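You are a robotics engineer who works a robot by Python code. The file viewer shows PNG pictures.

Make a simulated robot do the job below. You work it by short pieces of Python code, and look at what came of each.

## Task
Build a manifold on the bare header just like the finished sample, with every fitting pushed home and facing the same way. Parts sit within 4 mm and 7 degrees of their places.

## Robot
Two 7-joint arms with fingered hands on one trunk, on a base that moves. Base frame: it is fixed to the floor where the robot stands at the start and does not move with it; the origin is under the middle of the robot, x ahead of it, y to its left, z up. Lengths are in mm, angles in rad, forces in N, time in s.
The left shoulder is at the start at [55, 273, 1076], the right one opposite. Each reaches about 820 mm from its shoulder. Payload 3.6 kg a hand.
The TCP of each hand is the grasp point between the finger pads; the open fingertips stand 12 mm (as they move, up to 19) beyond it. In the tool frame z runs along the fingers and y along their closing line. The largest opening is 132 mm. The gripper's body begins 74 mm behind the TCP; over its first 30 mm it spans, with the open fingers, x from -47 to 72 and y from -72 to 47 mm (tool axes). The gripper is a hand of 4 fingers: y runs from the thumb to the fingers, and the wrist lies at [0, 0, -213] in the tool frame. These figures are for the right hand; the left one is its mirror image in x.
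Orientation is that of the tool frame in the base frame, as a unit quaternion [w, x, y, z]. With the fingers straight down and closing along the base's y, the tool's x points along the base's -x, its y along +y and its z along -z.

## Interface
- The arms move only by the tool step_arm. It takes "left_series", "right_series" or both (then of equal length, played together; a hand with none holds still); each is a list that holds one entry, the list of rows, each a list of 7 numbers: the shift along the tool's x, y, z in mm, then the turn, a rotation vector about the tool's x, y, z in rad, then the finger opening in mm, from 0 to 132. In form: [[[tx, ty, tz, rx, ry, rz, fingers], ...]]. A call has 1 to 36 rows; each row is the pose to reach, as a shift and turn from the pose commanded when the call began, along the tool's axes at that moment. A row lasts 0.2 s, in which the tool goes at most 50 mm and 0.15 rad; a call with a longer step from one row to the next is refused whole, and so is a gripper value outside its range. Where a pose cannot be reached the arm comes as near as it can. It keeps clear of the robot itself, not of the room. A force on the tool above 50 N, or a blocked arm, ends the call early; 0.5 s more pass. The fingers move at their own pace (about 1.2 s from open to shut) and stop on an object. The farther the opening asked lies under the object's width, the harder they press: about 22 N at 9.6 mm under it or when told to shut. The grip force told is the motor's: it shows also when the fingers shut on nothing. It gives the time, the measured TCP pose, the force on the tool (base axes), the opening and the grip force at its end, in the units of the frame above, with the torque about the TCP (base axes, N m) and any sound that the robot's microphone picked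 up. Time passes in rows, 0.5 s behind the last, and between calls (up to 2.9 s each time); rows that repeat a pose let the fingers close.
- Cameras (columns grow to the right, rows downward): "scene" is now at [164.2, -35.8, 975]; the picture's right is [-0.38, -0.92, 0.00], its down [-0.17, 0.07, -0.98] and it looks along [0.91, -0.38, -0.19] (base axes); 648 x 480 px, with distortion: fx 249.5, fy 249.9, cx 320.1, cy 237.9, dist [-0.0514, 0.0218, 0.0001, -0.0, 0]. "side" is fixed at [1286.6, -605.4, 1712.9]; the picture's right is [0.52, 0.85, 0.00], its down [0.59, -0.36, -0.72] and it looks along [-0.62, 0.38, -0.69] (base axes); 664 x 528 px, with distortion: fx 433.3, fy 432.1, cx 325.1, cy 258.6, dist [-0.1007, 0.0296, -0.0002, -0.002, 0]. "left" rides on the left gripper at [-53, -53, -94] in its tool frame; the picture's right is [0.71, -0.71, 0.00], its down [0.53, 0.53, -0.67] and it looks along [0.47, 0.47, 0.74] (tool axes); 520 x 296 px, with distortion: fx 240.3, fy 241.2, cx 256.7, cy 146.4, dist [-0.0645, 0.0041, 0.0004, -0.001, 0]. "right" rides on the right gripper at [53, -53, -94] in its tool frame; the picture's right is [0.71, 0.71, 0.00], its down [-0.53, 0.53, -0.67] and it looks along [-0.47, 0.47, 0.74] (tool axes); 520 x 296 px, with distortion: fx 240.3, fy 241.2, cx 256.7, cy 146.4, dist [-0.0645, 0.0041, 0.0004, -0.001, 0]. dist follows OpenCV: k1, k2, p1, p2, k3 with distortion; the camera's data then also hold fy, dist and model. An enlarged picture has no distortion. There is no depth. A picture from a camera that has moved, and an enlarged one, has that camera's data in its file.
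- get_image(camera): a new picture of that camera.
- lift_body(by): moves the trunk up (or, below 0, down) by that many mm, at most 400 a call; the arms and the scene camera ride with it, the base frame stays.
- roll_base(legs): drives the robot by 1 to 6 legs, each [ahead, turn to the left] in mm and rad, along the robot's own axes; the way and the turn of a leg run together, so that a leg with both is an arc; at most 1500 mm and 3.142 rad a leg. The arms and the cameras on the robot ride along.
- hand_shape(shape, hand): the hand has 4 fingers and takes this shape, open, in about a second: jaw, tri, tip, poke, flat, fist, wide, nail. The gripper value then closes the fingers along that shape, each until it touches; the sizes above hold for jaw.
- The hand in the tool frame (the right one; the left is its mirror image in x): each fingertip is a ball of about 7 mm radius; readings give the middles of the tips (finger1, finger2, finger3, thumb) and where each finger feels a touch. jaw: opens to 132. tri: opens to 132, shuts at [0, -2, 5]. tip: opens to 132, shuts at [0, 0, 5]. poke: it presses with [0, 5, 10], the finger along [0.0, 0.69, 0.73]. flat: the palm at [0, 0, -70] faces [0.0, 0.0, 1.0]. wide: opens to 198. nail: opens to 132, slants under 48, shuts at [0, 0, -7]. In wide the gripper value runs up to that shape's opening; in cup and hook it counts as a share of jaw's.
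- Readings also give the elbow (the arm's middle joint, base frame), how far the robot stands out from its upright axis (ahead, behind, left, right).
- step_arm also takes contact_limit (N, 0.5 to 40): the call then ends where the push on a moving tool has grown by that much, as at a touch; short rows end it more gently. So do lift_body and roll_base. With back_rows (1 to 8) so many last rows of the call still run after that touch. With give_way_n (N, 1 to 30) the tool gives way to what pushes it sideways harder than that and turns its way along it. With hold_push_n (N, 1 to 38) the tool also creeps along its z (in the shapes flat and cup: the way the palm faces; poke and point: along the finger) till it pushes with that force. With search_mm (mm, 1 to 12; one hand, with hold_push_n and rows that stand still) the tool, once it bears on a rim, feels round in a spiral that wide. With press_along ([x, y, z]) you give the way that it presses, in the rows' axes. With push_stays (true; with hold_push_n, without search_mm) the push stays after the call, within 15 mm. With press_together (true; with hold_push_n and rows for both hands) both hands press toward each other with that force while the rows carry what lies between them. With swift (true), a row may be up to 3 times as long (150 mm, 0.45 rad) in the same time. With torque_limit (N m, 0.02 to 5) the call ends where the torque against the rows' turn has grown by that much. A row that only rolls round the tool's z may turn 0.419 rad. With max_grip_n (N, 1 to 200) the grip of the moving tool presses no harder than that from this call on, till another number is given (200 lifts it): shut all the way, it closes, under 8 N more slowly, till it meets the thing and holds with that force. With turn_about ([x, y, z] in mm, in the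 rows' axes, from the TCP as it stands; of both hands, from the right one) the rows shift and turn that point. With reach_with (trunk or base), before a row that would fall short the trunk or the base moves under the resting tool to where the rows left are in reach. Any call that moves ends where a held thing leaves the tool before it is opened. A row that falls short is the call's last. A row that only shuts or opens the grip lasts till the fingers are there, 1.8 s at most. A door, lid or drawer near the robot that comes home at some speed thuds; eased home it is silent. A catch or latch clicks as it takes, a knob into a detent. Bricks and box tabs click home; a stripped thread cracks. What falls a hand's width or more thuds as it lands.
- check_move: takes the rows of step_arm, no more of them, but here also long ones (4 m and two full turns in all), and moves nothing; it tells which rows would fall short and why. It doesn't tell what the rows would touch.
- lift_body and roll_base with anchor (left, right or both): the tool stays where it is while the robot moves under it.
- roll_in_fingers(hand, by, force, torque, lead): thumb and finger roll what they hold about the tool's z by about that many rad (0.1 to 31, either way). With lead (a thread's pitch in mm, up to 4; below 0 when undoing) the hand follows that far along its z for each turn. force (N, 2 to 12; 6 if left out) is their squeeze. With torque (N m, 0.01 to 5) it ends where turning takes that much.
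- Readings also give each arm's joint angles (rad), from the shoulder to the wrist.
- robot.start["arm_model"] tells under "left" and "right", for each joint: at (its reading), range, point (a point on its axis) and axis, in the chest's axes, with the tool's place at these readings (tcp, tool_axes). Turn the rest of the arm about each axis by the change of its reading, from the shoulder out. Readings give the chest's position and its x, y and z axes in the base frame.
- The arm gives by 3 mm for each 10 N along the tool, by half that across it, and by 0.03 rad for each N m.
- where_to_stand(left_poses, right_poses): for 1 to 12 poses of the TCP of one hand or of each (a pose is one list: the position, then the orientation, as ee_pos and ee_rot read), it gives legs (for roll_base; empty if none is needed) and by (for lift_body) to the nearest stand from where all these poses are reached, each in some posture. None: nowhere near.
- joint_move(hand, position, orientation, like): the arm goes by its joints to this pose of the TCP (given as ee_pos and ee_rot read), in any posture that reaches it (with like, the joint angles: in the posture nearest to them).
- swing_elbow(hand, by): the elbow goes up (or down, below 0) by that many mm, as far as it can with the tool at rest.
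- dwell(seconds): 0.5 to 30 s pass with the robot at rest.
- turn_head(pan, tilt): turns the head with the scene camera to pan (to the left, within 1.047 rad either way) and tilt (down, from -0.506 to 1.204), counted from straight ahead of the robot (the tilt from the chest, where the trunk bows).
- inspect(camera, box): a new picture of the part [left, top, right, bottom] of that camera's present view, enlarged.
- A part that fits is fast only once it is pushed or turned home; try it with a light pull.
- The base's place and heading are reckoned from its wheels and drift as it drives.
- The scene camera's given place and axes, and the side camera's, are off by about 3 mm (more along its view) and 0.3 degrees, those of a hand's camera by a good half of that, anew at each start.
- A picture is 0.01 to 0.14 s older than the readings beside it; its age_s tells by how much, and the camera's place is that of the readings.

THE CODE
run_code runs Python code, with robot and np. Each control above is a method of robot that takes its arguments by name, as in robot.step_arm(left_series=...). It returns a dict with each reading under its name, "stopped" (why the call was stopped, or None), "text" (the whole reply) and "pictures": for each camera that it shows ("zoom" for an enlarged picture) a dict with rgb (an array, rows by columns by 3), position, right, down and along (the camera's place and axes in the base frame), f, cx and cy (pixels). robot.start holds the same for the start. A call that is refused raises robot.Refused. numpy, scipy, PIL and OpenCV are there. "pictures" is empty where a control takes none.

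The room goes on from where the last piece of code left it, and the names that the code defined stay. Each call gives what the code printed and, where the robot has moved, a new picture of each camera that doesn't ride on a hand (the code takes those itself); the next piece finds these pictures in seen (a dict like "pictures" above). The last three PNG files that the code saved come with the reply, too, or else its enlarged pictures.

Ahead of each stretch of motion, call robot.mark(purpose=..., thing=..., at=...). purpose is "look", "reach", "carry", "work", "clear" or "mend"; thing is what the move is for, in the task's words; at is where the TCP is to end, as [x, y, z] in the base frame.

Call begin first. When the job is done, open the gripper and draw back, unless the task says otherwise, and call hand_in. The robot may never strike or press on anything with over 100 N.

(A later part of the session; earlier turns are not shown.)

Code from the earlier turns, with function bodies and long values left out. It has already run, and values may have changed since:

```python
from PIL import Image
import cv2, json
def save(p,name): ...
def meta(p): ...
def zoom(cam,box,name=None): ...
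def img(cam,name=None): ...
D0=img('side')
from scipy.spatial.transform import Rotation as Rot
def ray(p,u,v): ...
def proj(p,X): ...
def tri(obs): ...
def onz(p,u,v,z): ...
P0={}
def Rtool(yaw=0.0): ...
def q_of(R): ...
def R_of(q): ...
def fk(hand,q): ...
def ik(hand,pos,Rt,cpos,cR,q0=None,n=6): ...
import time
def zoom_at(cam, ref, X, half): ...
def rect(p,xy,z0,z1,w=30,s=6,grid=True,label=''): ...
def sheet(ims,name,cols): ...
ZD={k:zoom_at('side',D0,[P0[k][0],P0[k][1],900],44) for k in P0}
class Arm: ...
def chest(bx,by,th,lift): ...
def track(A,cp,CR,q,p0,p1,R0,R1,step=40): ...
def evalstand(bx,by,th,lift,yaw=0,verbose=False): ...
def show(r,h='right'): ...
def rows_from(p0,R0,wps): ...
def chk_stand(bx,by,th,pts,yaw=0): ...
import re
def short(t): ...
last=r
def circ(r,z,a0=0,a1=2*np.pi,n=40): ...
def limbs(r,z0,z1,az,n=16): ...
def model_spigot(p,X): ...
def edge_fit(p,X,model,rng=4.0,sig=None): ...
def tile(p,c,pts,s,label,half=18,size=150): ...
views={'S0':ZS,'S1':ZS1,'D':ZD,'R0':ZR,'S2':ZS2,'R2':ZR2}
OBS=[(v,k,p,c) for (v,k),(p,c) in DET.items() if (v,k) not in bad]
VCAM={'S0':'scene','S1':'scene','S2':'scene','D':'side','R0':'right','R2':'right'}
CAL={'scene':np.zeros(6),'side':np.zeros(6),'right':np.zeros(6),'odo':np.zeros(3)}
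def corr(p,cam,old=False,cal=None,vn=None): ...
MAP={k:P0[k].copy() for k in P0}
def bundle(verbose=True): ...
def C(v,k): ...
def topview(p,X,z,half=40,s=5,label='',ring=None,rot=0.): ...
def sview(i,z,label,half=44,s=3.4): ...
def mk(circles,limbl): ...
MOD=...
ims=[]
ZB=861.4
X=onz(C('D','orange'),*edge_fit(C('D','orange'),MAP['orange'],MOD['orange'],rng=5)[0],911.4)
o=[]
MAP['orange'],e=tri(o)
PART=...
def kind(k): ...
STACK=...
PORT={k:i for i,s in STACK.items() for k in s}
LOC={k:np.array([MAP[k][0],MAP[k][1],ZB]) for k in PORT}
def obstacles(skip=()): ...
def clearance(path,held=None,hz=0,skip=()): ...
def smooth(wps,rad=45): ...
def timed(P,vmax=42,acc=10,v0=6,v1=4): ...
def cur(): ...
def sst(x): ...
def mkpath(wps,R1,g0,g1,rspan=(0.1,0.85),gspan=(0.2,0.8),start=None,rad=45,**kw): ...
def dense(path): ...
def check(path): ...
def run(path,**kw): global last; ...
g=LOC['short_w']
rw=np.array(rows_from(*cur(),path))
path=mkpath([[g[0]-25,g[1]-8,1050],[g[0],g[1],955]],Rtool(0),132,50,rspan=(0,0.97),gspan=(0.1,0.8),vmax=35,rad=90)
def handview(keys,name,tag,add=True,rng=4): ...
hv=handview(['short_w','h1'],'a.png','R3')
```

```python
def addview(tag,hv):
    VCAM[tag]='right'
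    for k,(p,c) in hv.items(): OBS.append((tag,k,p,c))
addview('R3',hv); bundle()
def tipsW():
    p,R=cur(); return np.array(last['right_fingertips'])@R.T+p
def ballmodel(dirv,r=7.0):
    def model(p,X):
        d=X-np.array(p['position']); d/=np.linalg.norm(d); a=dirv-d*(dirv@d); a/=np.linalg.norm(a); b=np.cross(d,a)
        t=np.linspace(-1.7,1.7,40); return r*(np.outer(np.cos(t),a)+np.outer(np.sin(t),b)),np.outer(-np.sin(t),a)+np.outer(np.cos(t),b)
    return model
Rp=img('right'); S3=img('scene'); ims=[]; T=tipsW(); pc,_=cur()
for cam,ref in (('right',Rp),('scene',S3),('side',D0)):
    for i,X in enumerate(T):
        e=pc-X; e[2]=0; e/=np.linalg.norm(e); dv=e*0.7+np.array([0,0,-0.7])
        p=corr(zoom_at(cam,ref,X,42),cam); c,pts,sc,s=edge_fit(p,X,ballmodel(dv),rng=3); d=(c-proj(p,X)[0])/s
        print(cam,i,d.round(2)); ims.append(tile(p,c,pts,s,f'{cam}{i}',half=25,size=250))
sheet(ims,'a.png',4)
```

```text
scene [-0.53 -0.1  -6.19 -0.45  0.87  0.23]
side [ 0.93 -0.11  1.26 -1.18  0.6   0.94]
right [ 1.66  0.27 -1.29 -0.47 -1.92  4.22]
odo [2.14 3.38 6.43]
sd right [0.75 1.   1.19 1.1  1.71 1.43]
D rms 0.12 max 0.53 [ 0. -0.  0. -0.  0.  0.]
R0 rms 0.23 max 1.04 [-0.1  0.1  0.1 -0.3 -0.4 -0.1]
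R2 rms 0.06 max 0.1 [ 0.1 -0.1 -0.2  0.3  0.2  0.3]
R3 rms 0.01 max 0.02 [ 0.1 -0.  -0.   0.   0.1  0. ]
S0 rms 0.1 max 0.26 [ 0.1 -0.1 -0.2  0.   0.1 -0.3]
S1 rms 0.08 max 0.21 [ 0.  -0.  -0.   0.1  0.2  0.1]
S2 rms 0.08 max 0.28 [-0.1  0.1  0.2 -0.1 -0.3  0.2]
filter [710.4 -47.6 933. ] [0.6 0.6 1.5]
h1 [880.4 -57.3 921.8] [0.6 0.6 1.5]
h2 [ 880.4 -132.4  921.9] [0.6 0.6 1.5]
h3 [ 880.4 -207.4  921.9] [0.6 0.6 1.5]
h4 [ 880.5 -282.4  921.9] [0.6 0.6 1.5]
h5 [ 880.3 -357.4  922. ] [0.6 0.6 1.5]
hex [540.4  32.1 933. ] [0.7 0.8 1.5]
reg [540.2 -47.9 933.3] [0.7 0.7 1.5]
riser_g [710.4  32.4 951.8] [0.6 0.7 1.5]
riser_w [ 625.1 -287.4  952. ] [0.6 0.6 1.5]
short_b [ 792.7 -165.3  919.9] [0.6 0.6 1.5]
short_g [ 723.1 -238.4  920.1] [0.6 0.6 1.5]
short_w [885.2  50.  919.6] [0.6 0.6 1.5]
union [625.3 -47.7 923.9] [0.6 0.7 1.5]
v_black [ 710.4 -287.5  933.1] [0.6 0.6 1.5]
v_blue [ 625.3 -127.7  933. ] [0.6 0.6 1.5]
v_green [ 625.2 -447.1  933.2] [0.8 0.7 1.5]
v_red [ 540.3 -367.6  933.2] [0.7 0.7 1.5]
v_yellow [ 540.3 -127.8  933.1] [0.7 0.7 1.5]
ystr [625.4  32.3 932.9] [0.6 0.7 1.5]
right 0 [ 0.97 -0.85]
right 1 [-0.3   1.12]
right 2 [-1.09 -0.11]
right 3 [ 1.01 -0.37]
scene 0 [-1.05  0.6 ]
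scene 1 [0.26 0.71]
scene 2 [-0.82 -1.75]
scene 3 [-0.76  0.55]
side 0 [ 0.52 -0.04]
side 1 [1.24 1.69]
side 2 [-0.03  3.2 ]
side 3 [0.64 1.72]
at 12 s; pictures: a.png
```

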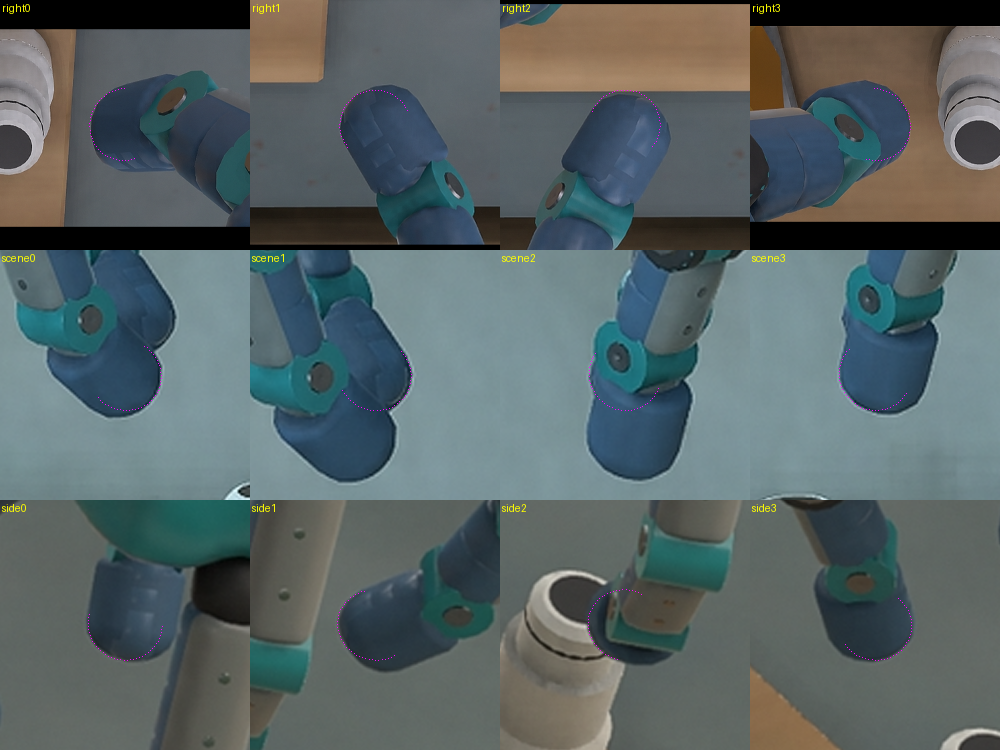

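```python
EXTRA={k:MAP[k]-MAP['v_red']*0-np.array([541.3,-366.8,932.6]) for k in ('vent','cap','orange','rose','gauge')}
PLACED=[]
def refresh():
    global ZB
    for k,d in EXTRA.items():
        if k not in {o[1] for o in OBS}: MAP[k]=MAP['v_red']+d
    ZB=np.mean([MAP[k][2] for k in ('hex','v_yellow','v_blue','v_black','filter')])-71.1
    for k in PORT:
        if k not in PLACED: LOC[k]=np.array([MAP[k][0],MAP[k][1],ZB])
refresh(); print(ZB)
def tipinfo():
    T=np.array(last['right_fingertips']); _,R=cur()
    c=np.array([(T[0,0]+T[2,0])/2,(T[1,1]+T[3,1])/2,0]); print('tips',T.tolist(),'centre off (base)',(R@c).round(2),'dia',round(T[0,0]-T[2,0]-14,1),round(T[1,1]-T[3,1]-14,1)); return R@c
g=LOC['short_w']; tgt=np.array([g[0],g[1],ZB+35])
path=mkpath([tgt],Rtool(0),50,38,vmax=22,acc=6,gspan=(0.3,1.0)); path+=[(tgt,Rtool(0),38),(tgt,Rtool(0),0),(tgt,Rtool(0),0)]
print(len(path),check(path))
run(path); tipinfo()
Rp=img('right'); Image.fromarray(Rp['rgb']).resize((1040,592),Image.LANCZOS).save('a.png')
```

```text
861.9329351888744
8 every row is in reach
t 14.7 stopped None pos [886.4, 47.3, 896.6] rot [0.0, 0.382, 0.924, -0.001] F [-0.3, 0.2, 0.3] T [0.02, 0.02, 0.03] gap 21.7 grip 22.3
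    {'right_mean force': [0.09, 0.19, -0.15], 'right_touch': [[12.1, 0.2, 4.4], [0.5, 11.3, 5.5], [-12.5, 0.0, 4.3], [-0.1, -12.4, 3.4]], "right joints allow a turn about the tool's z of": [3.142, -2.967]}
tips [[16.0, -0.4, 4.9], [0.1, 17.0, 5.5], [-15.6, -0.3, 4.4], [0.3, -15.7, 3.9]] centre off (base) [ 0.32  0.6  -0.  ] dia 17.6 18.7
at 15 s; pictures: scene, side, a.png
```

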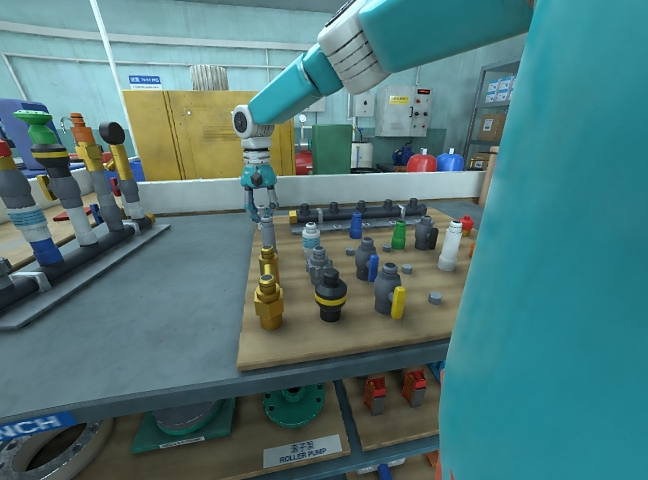

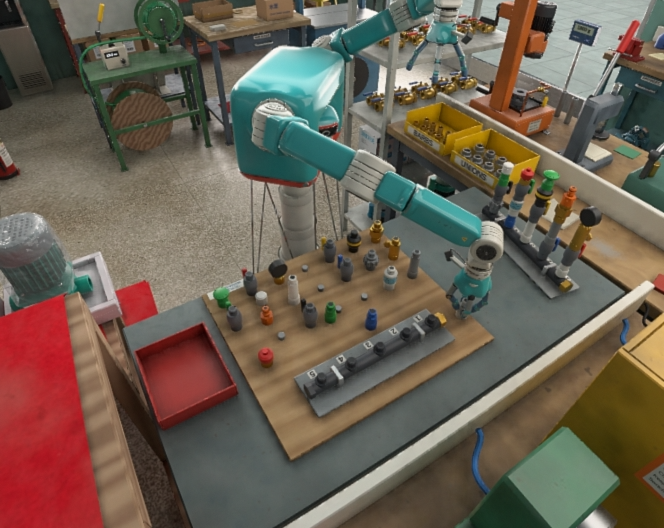

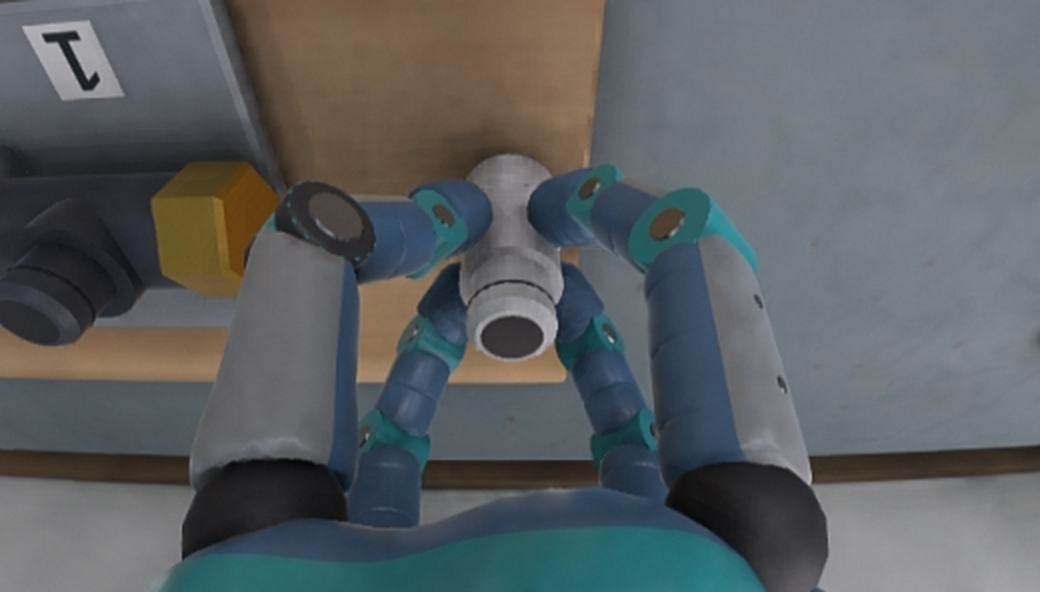

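```python
held='short_w'; HZ=cur()[0][2]-ZB; print('HZ',HZ)
h=MAP['h1']; p0,_=cur()
path=mkpath([[p0[0],p0[1],h[2]+HZ+22],[h[0],h[1],h[2]+HZ+22],[h[0],h[1],h[2]+HZ+7]],Rtool(0),0,0,vmax=30,acc=8,rad=35)
print(len(path),clearance(dense(path),held,HZ),check(path))
robot.mark(purpose='carry',thing='white short adapter',at=[float(h[0]),float(h[1]),float(h[2]-16+HZ)])
run(path); tipinfo(); print('aim',path[-1][0])
def base_model(p,X):
    d=np.array(p['position'])-X; az=np.arctan2(d[1],d[0])
    parts=[circ(14,0,az-1.4,az+1.4,40),limbs(14,1,15,az,8)]
    return np.vstack([a for a,b in parts]),np.vstack([b for a,b in parts])
def look_held(name='a.png',under=None):
    p0,R=cur(); H=PART[kind(held)][0]; Rp=img('right'); Sp=img('scene'); ims=[]; res={}
    Xb=p0+R@np.array([0,0,HZ]); Xt=p0+R@np.array([0,0,HZ-H])
    for nm,X,mod in (('base',Xb,base_model),('top',Xt,MOD.get(held,model_spigot))):
        if nm=='top' and held in('gauge','rose'): continue
        o=[]
        for cam,ref in (('right',Rp),('scene',Sp),('side',D0)):
            p=corr(zoom_at(cam,corr(ref,cam),X,{'right':50,'scene':40,'side':44}[cam]),cam); c,pts,sc,s=edge_fit(p,X,mod,rng=3.5)
            o.append((p,*c)); ims.append(tile(p,c,pts,s,f'{cam} {nm}',half=32,size=250)); res[nm,cam]=(p,c)
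            print(nm,cam,'image shift mm',((c-proj(p,X)[0])/s).round(2),'on plane',(onz(p,*c,X[2])-X)[:2].round(2))
        Y,e=tri(o); print(nm,'tri - nominal',(Y-X).round(2),e); res[nm]=Y
    sheet(ims,name,3); return res
lh=look_held()
```

```text
HZ 34.66706481112567
9 (7.0, 'h1', 26, 18) every row is in reach
t 17.0 stopped None pos [880.0, -56.1, 962.2] rot [0.0, 0.382, 0.924, -0.001] F [-0.2, -1.2, -0.4] T [-0.02, -0.01, 0.0] gap 21.7 grip 21.6
    {'right_touch': [[13.4, -1.0, 4.9], [0.2, 11.9, 4.7], [-11.4, -0.5, 3.4], [-0.6, -12.2, 3.5]], "right joints allow a turn about the tool's z of": [3.142, -2.967]}
tips [[16.0, -0.4, 4.9], [0.1, 17.0, 5.5], [-15.6, -0.3, 4.4], [0.3, -15.7, 3.9]] centre off (base) [ 0.32  0.6  -0.  ] dia 17.6 18.7
aim [880.41974336 -57.30522444 963.47825306]
base right image shift mm [0.57 2.02] on plane [2.3  0.55]
base scene image shift mm [-1.05 -0.83] on plane [3.19 0.68]
base side image shift mm [ 0.92 -0.35] on plane [0.17 1.05]
base tri - nominal [1.1  0.62 0.95] [0.6, 0.5, 0.5]
top right image shift mm [1.35 2.5 ] on plane [3.66 1.34]
top scene image shift mm [-1.27 -0.96] on plane [5.23 0.66]
top side image shift mm [ 1.27 -1.53] on plane [-0.84  2.42]
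top tri - nominal [0.61 1.22 1.67] [0.9, 0.8, 0.5]
at 17 s; pictures: scene, side, a.png
```

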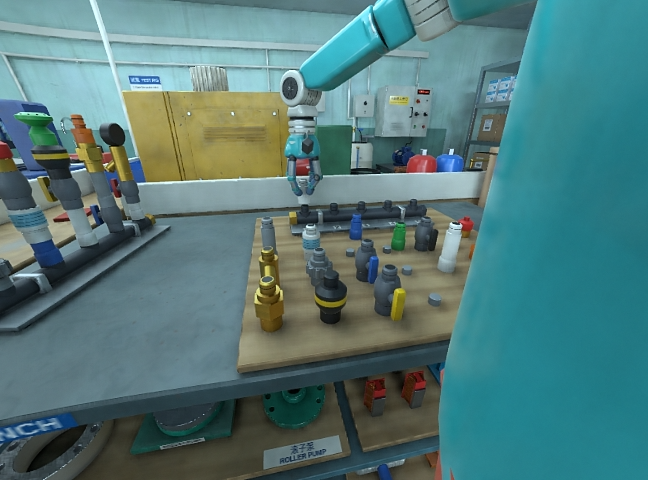

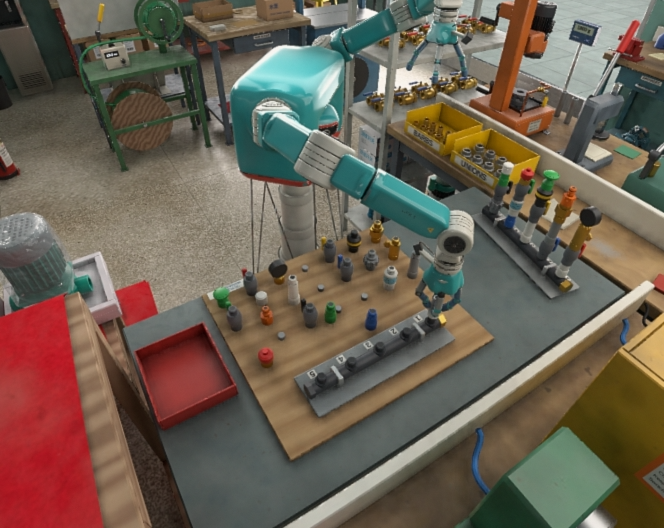

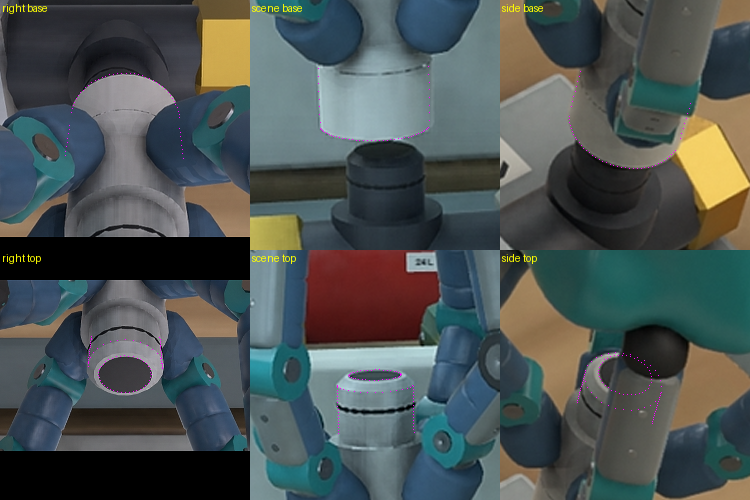

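```python
p0,_=cur(); off=(lh['base']-(p0-[0,0,HZ]))*0.5+(lh['top']-(p0-[0,0,HZ-58]))*0.5; print(off)
HZ-=off[2]; xy=h[:2]-off[:2]
zc=h[2]+HZ
path=[(np.array([*xy,z]),Rtool(0),0) for z in (zc+4,zc+2,zc-1,zc-4,zc-7,zc-10,zc-13,zc-16,zc-18)]
print('touch z',zc,'home z',zc-16)
run(path,contact_limit=6); print(last['text'])
```

```text
[0.85135392 0.90797929 1.30833759]
touch z 955.1699154707186 home z 939.1699154707186
t 19.1 stopped None pos [879.8, -58.6, 939.2] rot [0.001, 0.381, 0.924, 0.002] F [2.1, -0.9, 2.3] T [0.03, -0.04, 0.03] gap 21.7 grip 21.9
    {'right_touch': [[12.3, 0.0, 5.0], [0.2, 12.5, 5.4], [-12.0, 0.4, 4.0], [-0.6, -11.7, 3.9]], "right joints allow a turn about the tool's z of": [3.142, -2.967]}
time: 19.1
left_ee_pos: [442.5, 263.6, 1297.9]
left_ee_rot: [0.0, -0.375, 0.927, 0.0]
left_force: [-0.5, 1.1, -0.3]
left_ft_torque: [0.02, 0.02, 0.0]
left_finger_gap: 132.0
left_grip_force: 0.0
left_shape: jaw
left_fingertips: [[-72.9, 0.8, 5.1], [0.1, 73.0, 5.7], [72.4, 0.2, 4.8], [0.1, -73.2, 5.2]]
left_joint angles: [2.107, 0.393, -1.059, 1.016, -1.204, 2.007, -0.344]
left_elbow: [200.6, 348.8, 1378.6]
right_ee_pos: [879.8, -58.6, 939.2]
right_ee_rot: [0.001, 0.381, 0.924, 0.002]
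right_force: [2.1, -0.9, 2.3]
right_ft_torque: [0.03, -0.04, 0.03]
right_finger_gap: 21.7
right_grip_force: 21.9
right_shape: jaw
right_fingertips: [[16.0, -0.4, 4.9], [0.1, 17.0, 5.5], [-15.6, -0.3, 4.4], [0.3, -15.7, 3.9]]
right_touch: [[12.3, 0.0, 5.0], [0.2, 12.5, 5.4], [-12.0, 0.4, 4.0], [-0.6, -11.7, 3.9]]
right_joint angles: [1.574, 1.272, -2.042, 1.138, 2.114, -1.112, -0.037]
right_elbow: [667.5, -221.9, 1268.1]
right joints allow a turn about the tool's z of: [3.142, -2.967]
trunk travel left (down, up): [-465.0, 211.0]
robot x, y, heading: [135.7, -23.6, 0.765]
stands out: [562.0, 260.0, 342.0, 601.0]
chest position: [140.0, -20.4, 1190.2]
chest axes: [[0.7194, 0.6944, -0.0173], [-0.6945, 0.7195, 0.0], [0.0124, 0.012, 0.9999]]
head pan, tilt: [-0.949, 0.421]
at 19 s; pictures: scene, side
```

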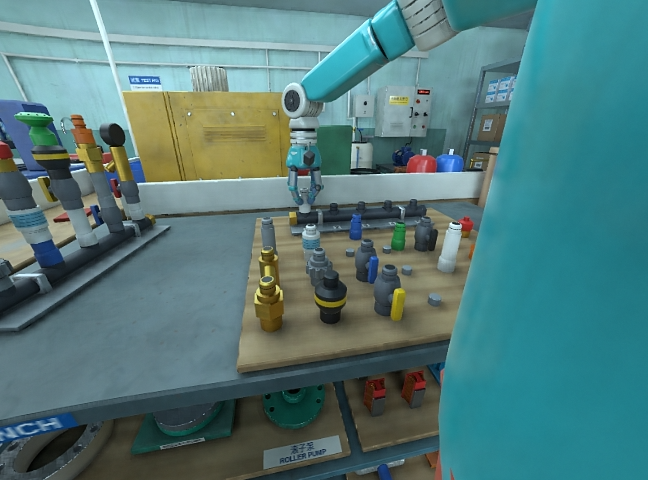

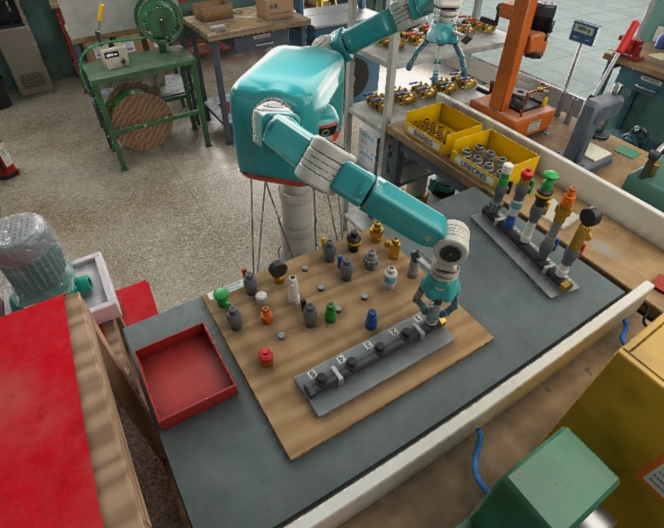

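```python
def joint_pic(xy,z,label=''):
    Sp=img('scene'); p=corr(zoom_at('scene',corr(Sp,'scene'),[xy[0],xy[1],z+20],40),'scene'); return rect(p,xy,z-25,z+75,label=label)
i1=joint_pic(h,905,'before')
robot.mark(purpose='work',thing='white short adapter',at=[float(h[0]),float(h[1]),938.])
last=robot.step_arm(right_series=[[[0,0,0,0,0,0,0]]*6],hold_push_n=20); show(last); print(last['text'][-1500:])
i2=joint_pic(h,905,'after'); sheet([i1,i2],'a.png',2)
```

```text
t 20.6 stopped None pos [881.2, -59.1, 939.8] rot [0.002, 0.384, 0.923, 0.005] F [1.4, -3.0, 19.5] T [-0.04, -0.04, -0.02] gap 22.4 grip 22.1
time: 20.6
left_ee_pos: [440.2, 262.5, 1297.2]
left_ee_rot: [0.001, -0.375, 0.927, 0.0]
left_force: [-0.5, -0.1, -0.2]
left_mean force: [-0.02, 0.0, -0.07]
left_ft_torque: [0.0, 0.01, 0.01]
left_finger_gap: 132.0
left_grip_force: 0.1
left_shape: jaw
left_fingertips: [[-72.9, 0.8, 5.1], [0.1, 73.0, 5.7], [72.4, 0.2, 4.8], [0.1, -73.2, 5.2]]
left_joint angles: [2.105, 0.393, -1.059, 1.016, -1.204, 2.007, -0.344]
left_elbow: [199.3, 351.7, 1381.3]
right_ee_pos: [881.2, -59.1, 939.8]
right_ee_rot: [0.002, 0.384, 0.923, 0.005]
right_force: [1.4, -3.0, 19.5]
right_mean force: [1.05, -3.46, 16.85]
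right_ft_torque: [-0.04, -0.04, -0.02]
right_finger_gap: 22.4
right_grip_force: 22.1
right_shape: jaw
right_fingertips: [[16.5, -0.4, 4.8], [0.1, 17.0, 5.5], [-15.6, -0.3, 4.4], [0.3, -15.7, 3.9]]
right_touch: [[12.9, 0.4, 5.5], [-0.2, 12.1, 5.2], [-13.3, -0.2, 5.3], [0.3, -12.5, 3.5]]
right_joint angles: [1.564, 1.267, -2.033, 1.127, 2.112, -1.108, -0.038]
right_elbow: [666.9, -222.7, 1267.6]
right joints allow a turn about the tool's z of: [3.142, -2.967]
trunk travel left (down, up): [-465.0, 211.0]
robot x, y, heading: [135.7, -23.6, 0.765]
stands out: [562.0, 260.0, 343.0, 600.0]
chest position: [138.0, -20.2, 1189.9]
chest axes: [[0.7194, 0.6944, -0.0155], [-0.6945, 0.7195, -0.001], [0.0105, 0.0115, 0.9999]]
head pan, tilt: [-0.949, 0.421]
heard: snap
at 21 s; pictures: scene, side, a.png
```

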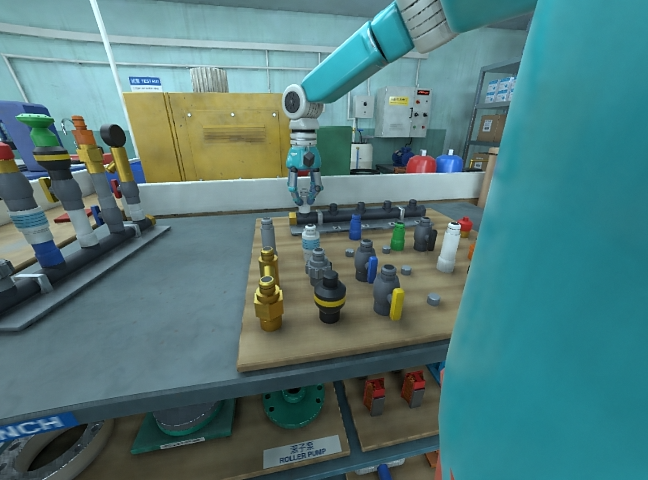

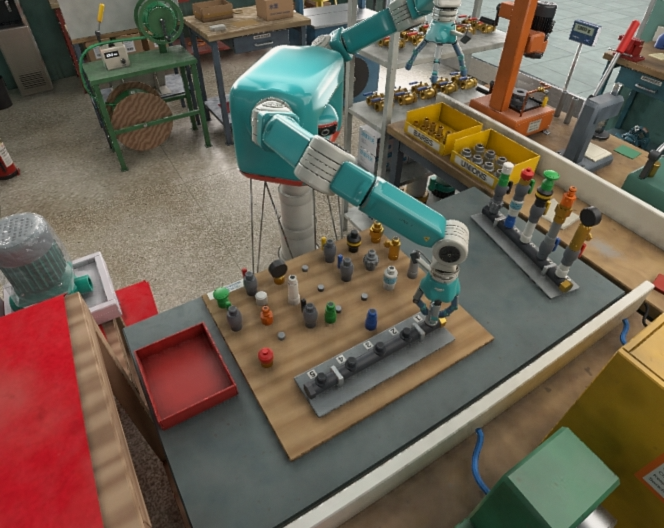

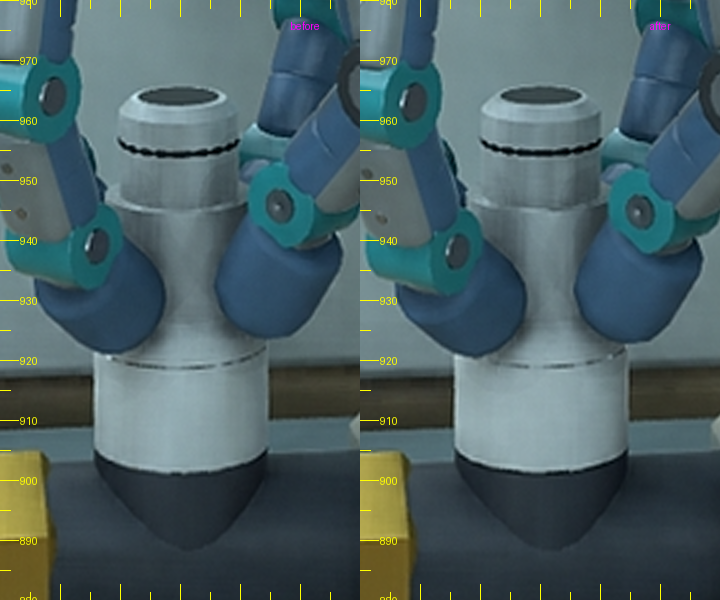

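```python
r=robot.get_image(camera='right'); print(r['text']); print(r.keys())
print(robot.check_move(right_series=[[[0,0,0,0,0,0,0]]])['text'])
```

```text
taken
dict_keys(['stopped', 'text', 'taken', 'pictures'])
every row is in reach
right fingertips at the last pose, as now bent (base frame): [[868.0, -46.0, 925.0], [891.0, -46.0, 924.0], [890.0, -69.0, 925.0], [868.0, -69.0, 925.0]]
at 21 s; pictures: scene, side
```

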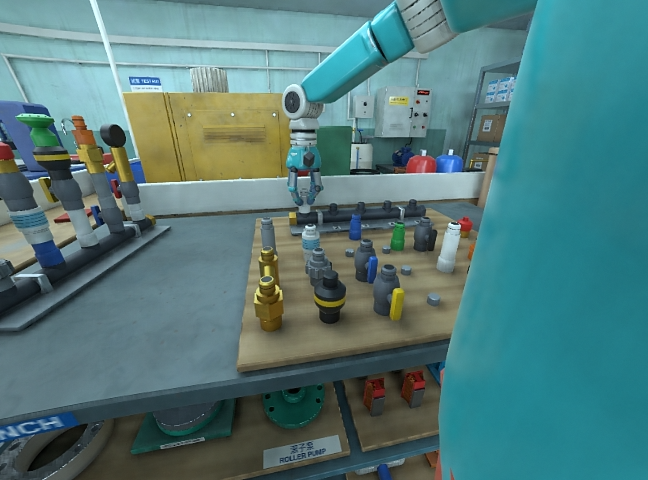

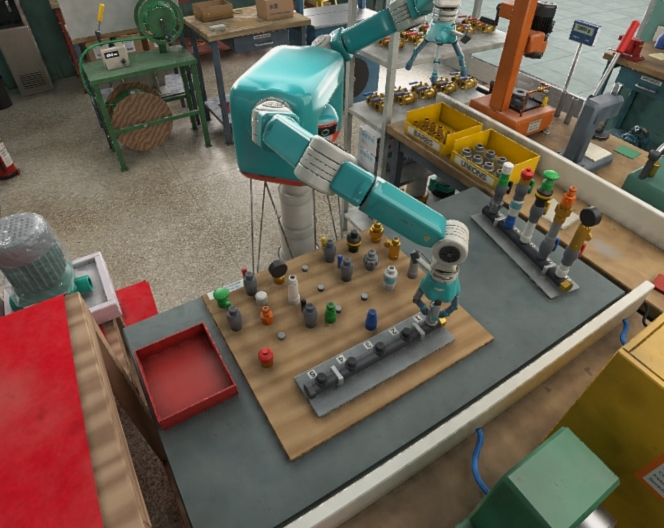

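```python
def _tips(row):
    t=robot.check_move(right_series=[[row]])['text']; return np.array(json.loads(re.search(r'\(base frame\): (\[\[.*\]\])',t).group(1))).mean(0)
def cmdpose():
    gp=float(np.clip(last['right_finger_gap'],0,132)); L=1500
    a=[_tips([s*L*(j==0),s*L*(j==1),0,0,0,0,gp]) for j in (0,1) for s in (1,-1)]
    x=(a[0]-a[1])/(2*L); y=(a[2]-a[3])/(2*L); U,_,Vt=np.linalg.svd(np.stack([x,y,np.cross(x,y)],1)); R=U@Vt
    return np.mean(a,0)-R@np.array(last['right_fingertips']).mean(0),R
t0=time.time(); pc_,Rc_=cmdpose(); print(pc_,Rot.from_matrix(Rc_@Rtool(0).T).as_rotvec(),time.time()-t0)
CMD=(pc_,Rc_); LOG=[]
def check(path): return robot.check_move(right_series=[rows_from(*CMD,path)])['text'].split('\n')[0]
def after():
    global CMD
    CMD=cmdpose(); p,R=cur(); e=p-CMD[0]; er=Rot.from_matrix(R@CMD[1].T).as_rotvec(); LOG.append((p,e,er,last['right_force']))
    print('   meas-cmd',e.round(1),(er*1e3).round(0),'| tilt/yaw mrad',(Rot.from_matrix(R@Rtool(0).T).as_rotvec()*1e3).round(0),[l for l in last['text'].split('\n') if l.startswith('heard') or 'stop' in l])
def run(path,**kw):
    global last
    last=robot.step_arm(right_series=[rows_from(*CMD,path)],**kw); show(last); after(); return last
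xy=CMD[0][:2]
run([(np.array([*xy,z]),CMD[1],0) for z in (935,939,941.5,941.5,941.5)])
```

```text
[879.23564365 -58.10483379 929.14892202] [ 0.0040032  -0.00259868 -0.00294636] 5.342818260192871
t 21.7 stopped None pos [879.6, -58.6, 939.9] rot [0.0, 0.383, 0.924, 0.003] F [1.1, -2.2, -1.0] T [-0.04, -0.02, -0.02] gap 22.3 grip 22.0
   meas-cmd [ 0.4 -0.6 -1.7] [2. 0. 3.] | tilt/yaw mrad [ 6. -2. -0.] []
at 22 s; pictures: scene, side
```

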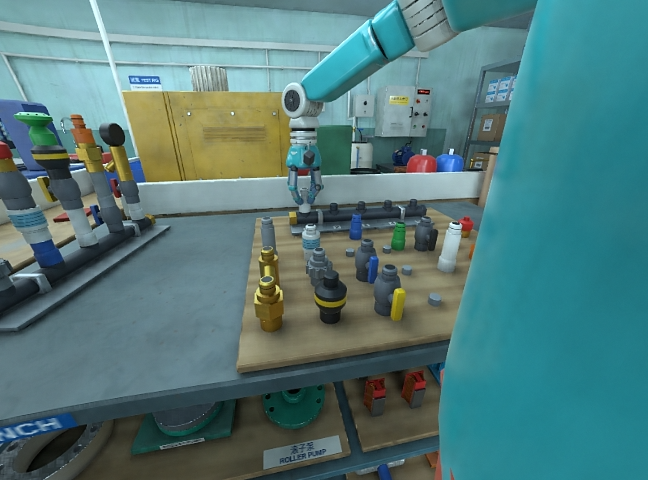

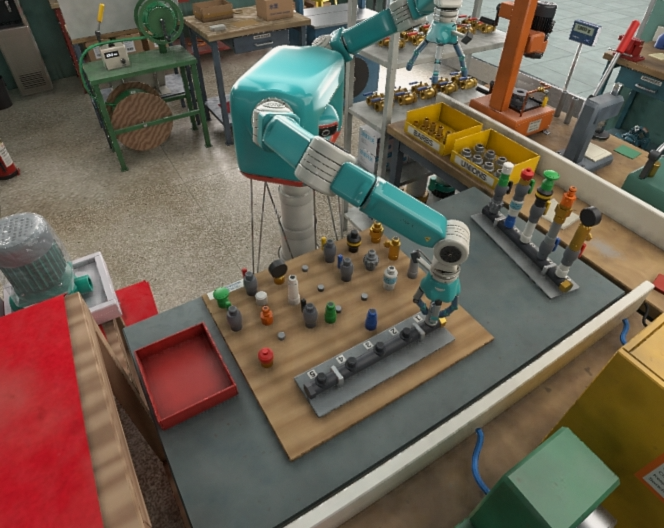

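```python
run([(np.array([*xy,z]),CMD[1],0) for z in (944.5,944.5)])
```

```text
t 22.3 stopped None pos [879.7, -58.5, 940.3] rot [-0.002, 0.382, 0.924, 0.001] F [0.5, -1.2, -9.0] T [0.03, -0.02, -0.04] gap 22.3 grip 22.5
   meas-cmd [ 0.6 -0.2 -4. ] [-1.  6.  4.] | tilt/yaw mrad [3. 3. 1.] []
at 22 s; pictures: scene, side
```

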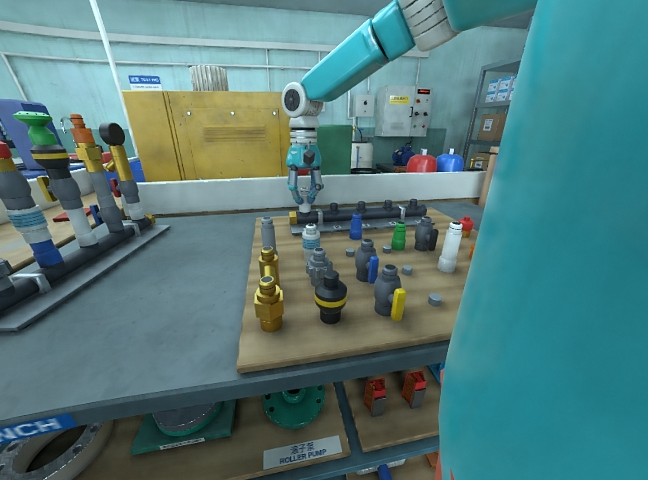

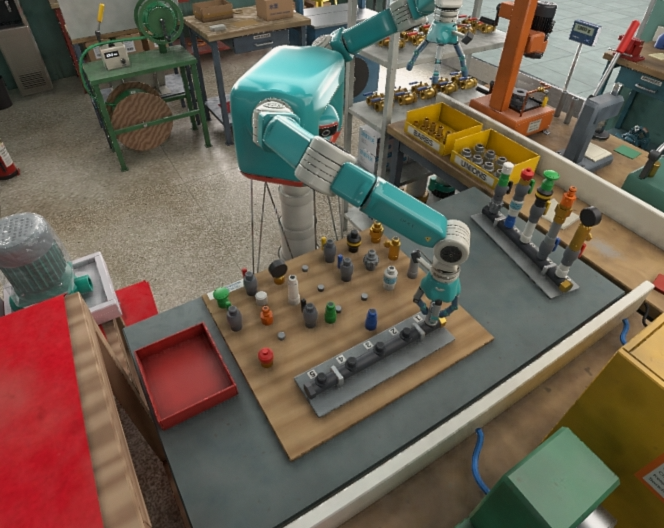

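```python
def clearance(path,held=None,hz=0,skip=()):
    ob=obstacles(tuple(skip)+((held,) if held else ())); O=np.array([o[1:] for o in ob]); best=(1e9,None)
    for i,(p,R,g) in enumerate(path):
        rt=max(g,PART[kind(held)][3]-4 if held else 0)/2+7; B=[]
        for a in (0,1,2,3):
            e=R@np.array([np.cos(a*np.pi/2),np.sin(a*np.pi/2),0])
            for rr,zz,rad in ((rt,-12,7.5),(rt+10,0,9),(rt*0.7+30,20,10),(37,60,10)): q=p+e*rr; B.append((q[0],q[1],rad,p[2]+zz))
        c=p+R@np.array([53,-53,-74]); B.append((c[0],c[1],24,c[2])); B.append((p[0],p[1],48,p[2]+70))
        if held:
            B.append((p[0],p[1],14,p[2]-hz)); B.append((p[0],p[1],PART[kind(held)][2],p[2]-hz+18))
            if kind(held)=='valve': B.append((p[0]-32.5,p[1],7,p[2]-hz+9))
            if held=='ystr': B.append((p[0]-26,p[1],12,p[2]-hz+25))
        B=np.array(B); dh=np.hypot(B[:,None,0]-O[None,:,0],B[:,None,1]-O[None,:,1])-B[:,None,2]-O[None,:,2]; dv=B[:,None,3]-O[None,:,3]
        d=np.where((dh>0)&(dv>0),np.hypot(dh,dv),np.maximum(dh,dv)); j=np.unravel_index(d.argmin(),d.shape)
        if d[j]<best[0]: best=(round(float(d[j]),1),ob[j[1]][0],i//3,int(j[0]))
    return best
NAME={'short_w':'white short adapter','short_b':'blue short adapter','short_g':'green short adapter','riser_w':'white riser','riser_g':'grey riser','union':'grey union','filter':'striped filter','ystr':'brass Y-strainer','hex':'brass hexagon fitting','reg':'black and yellow regulator','gauge':'pressure gauge','orange':'orange hose connector','rose':'green sprinkler rose','vent':'red air vent','cap':'white cap'}
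NAME.update({'v_'+c:c+'-handled valve' for c in('red','blue','yellow','green','black')})
PART['valve']=(71,55,17.5,35,37)
def seat(k):
    i=PORT[k]; h=MAP[f'h{i}']; z=h[2]-16
    for j in STACK[i]:
        if j==k: break
        z+=PART[kind(j)][1]
    return np.array([h[0],h[1],z])
def placed(k):
    if k not in PLACED: PLACED.append(k)
    LOC[k]=seat(k)
def opening(k): return PART[kind(k)][3]+18
def plan_reach(k,prev,zt=None,via=(),yaw=0.,zend=None,gap=None):
    pm,_=cur(); p0=np.array([CMD[0][0],CMD[0][1],pm[2]]); g0=opening(prev); g1=gap or opening(k)
    tgt=LOC[k]+[0,0,PART[kind(k)][4]+5]; z1=LOC[prev][2]+PART[kind(prev)][0]+12+24; z2=zt or LOC[k][2]+PART[kind(k)][0]+12+40
    head=[(p0,CMD[1],0),(p0,CMD[1],g0)]
    body=mkpath([[p0[0],p0[1],z1+8],*via,[tgt[0],tgt[1],z2],tgt if zend is None else [tgt[0],tgt[1],zend]],Rtool(yaw),g0,g1,start=(p0,CMD[1]),rad=36,vmax=44,acc=11,gspan=(0.25,0.7))
    return head,body
def go_reach(k,prev,dry=False,**kw):
    head,body=plan_reach(k,prev,**kw); cl=clearance(dense(body)); ck=check(head+body); print(len(head+body),'clear',cl,ck)
    if dry or cl[0]<3 or 'every row' not in ck: print('NOT RUN'); return False
    n=next(i for i,b in enumerate(body) if b[0][2]>LOC[prev][2]+PART[kind(prev)][0]+14 or i==len(body)-1)
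    robot.mark(purpose='reach',thing=NAME[k],at=[float(v) for v in body[-1][0]])
    run(head+body); print('aim',body[-1][0].round(1)); return True
placed('short_w')
def look_part(k,name='a.png'):
    X=LOC[k]+[0,0,PART[kind(k)][0]]; Rp=img('right'); p=zoom_at('right',corr(Rp,'right'),X,60); q=corr(p,'right')
    c,pts,sc,s=edge_fit(q,X,MOD.get(k,model_spigot),rng=4); d=onz(q,*c,X[2])-X; print(k,'seen-map',d.round(2),'| hand - part',(cur()[0]-X)[:2].round(2))
    S=Image.new('RGB',(816,296)); S.paste(Image.fromarray(Rp['rgb']),(0,0)); S.paste(tile(p,c,pts,s,k,size=296),(520,0)); S.save(name); return {k:(p,c)}
if go_reach('v_blue','short_w'): hv=look_part('v_blue')
```

```text
14 clear (4.8, 'short_w', 1, 4) every row is in reach
t 26.3 stopped None pos [625.0, -127.3, 904.4] rot [0.0, 0.383, 0.924, 0.0] F [0.2, -0.3, -0.7] T [-0.01, 0.02, 0.02] gap 51.3 grip 0.0
   meas-cmd [-0.2 -0.2  0.4] [-0. -0. -0.] | tilt/yaw mrad [ 0.  0. -0.] []
aim [ 625.3 -127.7  903.9]
v_blue seen-map [ 2.53 -0.97  0.  ] | hand - part [-0.25  0.43]
at 26 s; pictures: scene, side, a.png
```

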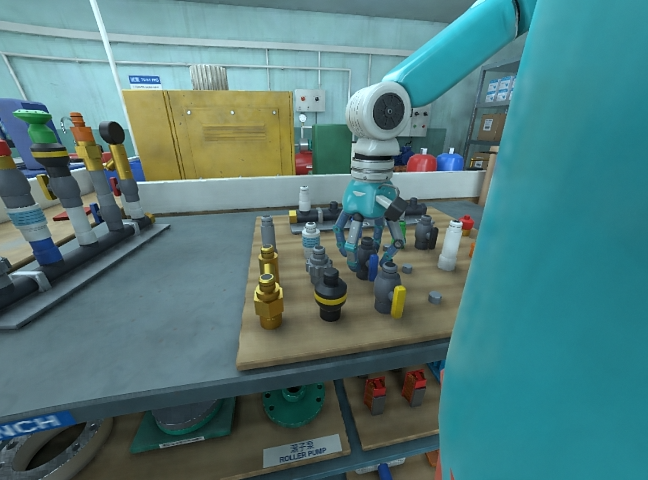

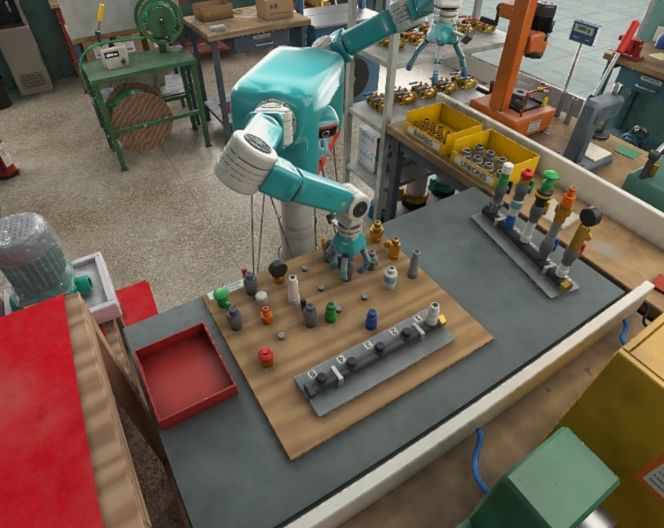

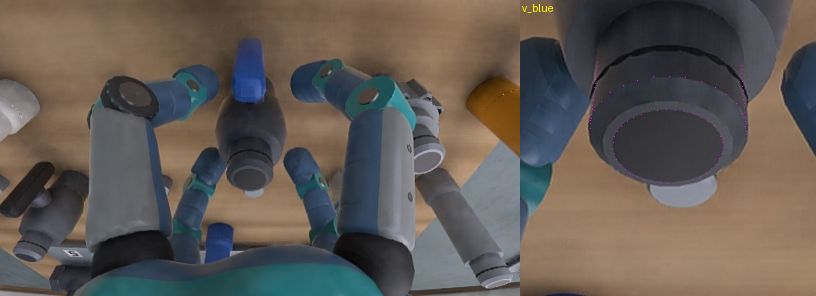

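```python
hv=handview(['v_blue','union','v_black','riser_g'],'a.png','R4')
addview('R4',hv)
# the held adapter, seen by three cameras at once (pictures were corrected with the calibration of that time: undo it)
def uncorr(q,cam,cal):
    A=np.array([q['right'],q['down'],q['along']]).T; pos=np.array(q['position']); e=cal[cam]
    if cam=='side':
        o=cal['odo']; Rz=cv2.Rodrigues(np.array([0,0,o[2]*1e-3]))[0]; c0=np.array([700,-200,0.]); pos=Rz.T@(pos-c0-[o[0],o[1],0])+c0; A=Rz.T@A
    A=A@cv2.Rodrigues(e[3:]*1e-3)[0].T; pos=pos-A@e[:3]; p=dict(q); p.update(position=pos,right=A[:,0],down=A[:,1],along=A[:,2]); return p
for nm in ('top','base'):
    MAP['x_'+nm]=lh[nm].copy()
    for cam,v in (('right','R3b'),('scene','S3b'),('side','D')):
        if nm=='top' and cam=='side': continue
        q,c=lh[nm,cam]; VCAM[v]=cam; OBS.append((v,'x_'+nm,uncorr(q,cam,CAL),c))
bundle(); refresh(); print(ZB,'hand - part',(cur()[0]-LOC['v_blue']).round(2))
```

```text
v_blue seen-map [ 2.44 -0.97  0.  ]
union seen-map [ 2.   -0.25  0.  ]
v_black seen-map [ 3.61 -3.27  0.  ]
riser_g seen-map [4.66 2.28 0.  ]
scene [ 1.28 -1.35 -6.24 -0.29 -1.1  -0.9 ]
side [ 1.84 -1.98  1.98 -1.73 -1.11 -0.03]
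right [ 1.21  0.27 -2.27 -0.14 -0.6   2.33]
odo [3.49 3.26 7.01]
sd right [0.53 1.02 1.12 1.02 1.33 1.12]
D rms 0.12 max 0.49 [ 0. -0.  0. -0. -0. -0.]
R0 rms 0.23 max 1.06 [-0.3  0.2  0.1 -0.5 -0.7  0. ]
R2 rms 0.06 max 0.1 [ 0.2 -0.1 -0.1  0.4  0.5  0.3]
R3 rms 0.03 max 0.05 [-0.   0.4 -0.  -0.3 -0.1 -0.1]
R3b rms 0.1 max 0.16 [-0.2 -0.2  0.   0.1  0.   0.1]
R4 rms 0.05 max 0.08 [ 0.3 -0.3  0.   0.3  0.1 -0.2]
S0 rms 0.1 max 0.26 [ 0.1 -0.1 -0.2  0.1  0.1 -0.1]
S1 rms 0.08 max 0.22 [ 0.   0.1 -0.1  0.   0.2  0.3]
S2 rms 0.08 max 0.28 [-0.1  0.1  0.4 -0.3 -0.5 -0.1]
S3b rms 0.12 max 0.17 [ 0.  -0.  -0.   0.2  0.1 -0.1]
filter [710.4 -48.4 934.3] [0.5 0.5 1.5]
h1 [880.2 -57.6 923.1] [0.5 0.5 1.4]
h2 [ 880.4 -132.6  923.3] [0.5 0.5 1.5]
h3 [ 880.5 -207.4  923.3] [0.5 0.5 1.5]
h4 [ 880.8 -282.4  923.4] [0.5 0.5 1.5]
h5 [ 880.8 -357.3  923.5] [0.5 0.5 1.5]
hex [540.4  30.8 934.2] [0.6 0.6 1.5]
reg [540.5 -49.1 934.6] [0.6 0.5 1.5]
riser_g [710.2  31.5 953.1] [0.6 0.5 1.5]
riser_w [ 625.8 -288.   953.5] [0.5 0.5 1.4]
short_b [ 792.9 -165.7  921.3] [0.5 0.5 1.4]
short_g [ 723.5 -238.9  921.5] [0.5 0.5 1.4]
short_w [884.7  49.6 920.9] [0.6 0.5 1.5]
union [625.4 -48.7 925.2] [0.5 0.5 1.5]
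v_black [ 711.  -288.   934.5] [0.5 0.5 1.4]
v_blue [ 625.6 -128.6  934.4] [0.5 0.5 1.4]
v_green [ 626.3 -447.5  934.7] [0.6 0.5 1.5]
v_red [ 541.3 -368.3  934.7] [0.6 0.5 1.4]
v_yellow [ 540.7 -128.9  934.5] [0.5 0.5 1.5]
x_base [880.4 -55.9 929.8] [0.5 0.5 1.5]
x_top [881.  -55.3 987.8] [0.8 0.5 1.5]
ystr [625.3  31.2 934.1] [0.6 0.5 1.5]
863.284270338833 hand - part [-0.58  1.31 41.12]
at 26 s; pictures: a.png
```

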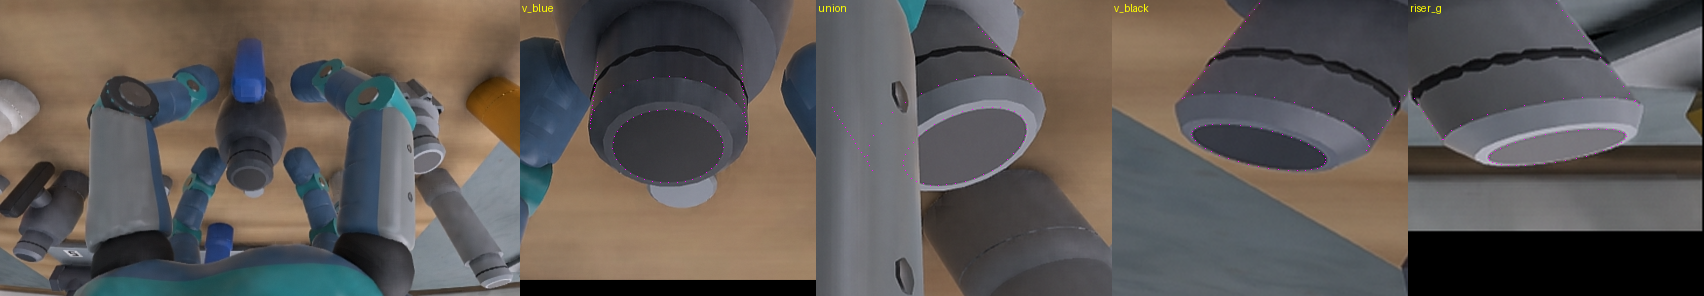

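```python
OFF=np.array([0.5,0.6,0])
def grip(k,d=None,dz=0):
    global held,HZ
    pm,R=cur(); e=(LOC[k]-OFF-pm) if d is None else np.array([*d,0.]); e[2]=dz; tgt=CMD[0]+e; g=last['right_finger_gap']
    run([(tgt,CMD[1],PART[kind(k)][3]+8),(tgt,CMD[1],0),(tgt,CMD[1],0)]); tipinfo(); print('touch',last.get('right_touch'))
    held=k; HZ=cur()[0][2]-LOC[k][2]; print('HZ',round(HZ,1),'part - hand',(LOC[k]-cur()[0])[:2].round(1))
grip('v_blue')
Rp=img('right'); Image.fromarray(Rp['rgb']).resize((1040,592),Image.LANCZOS).save('a.png')
```

```text
t 27.8 stopped None pos [624.6, -129.1, 904.8] rot [0.0, 0.383, 0.924, 0.0] F [-0.1, -0.7, 0.2] T [0.02, 0.0, 0.0] gap 29.4 grip 15.0
   meas-cmd [-1.   0.4  0.6] [ 0.  0. -0.] | tilt/yaw mrad [ 0.  0. -0.] []
tips [[21.4, 0.1, 4.6], [0.6, 23.2, 5.4], [-22.3, -0.7, 5.7], [0.8, -19.4, 5.0]] centre off (base) [1.66 1.02 0.  ] dia 29.7 28.6
touch [[16.7, -0.2, 5.0], [-0.3, 18.4, 5.2], [-18.5, 0.0, 4.5], [-0.2, -16.0, 5.2]]
HZ 41.5 part - hand [1.  0.5]
at 28 s; pictures: scene, side, a.png
```

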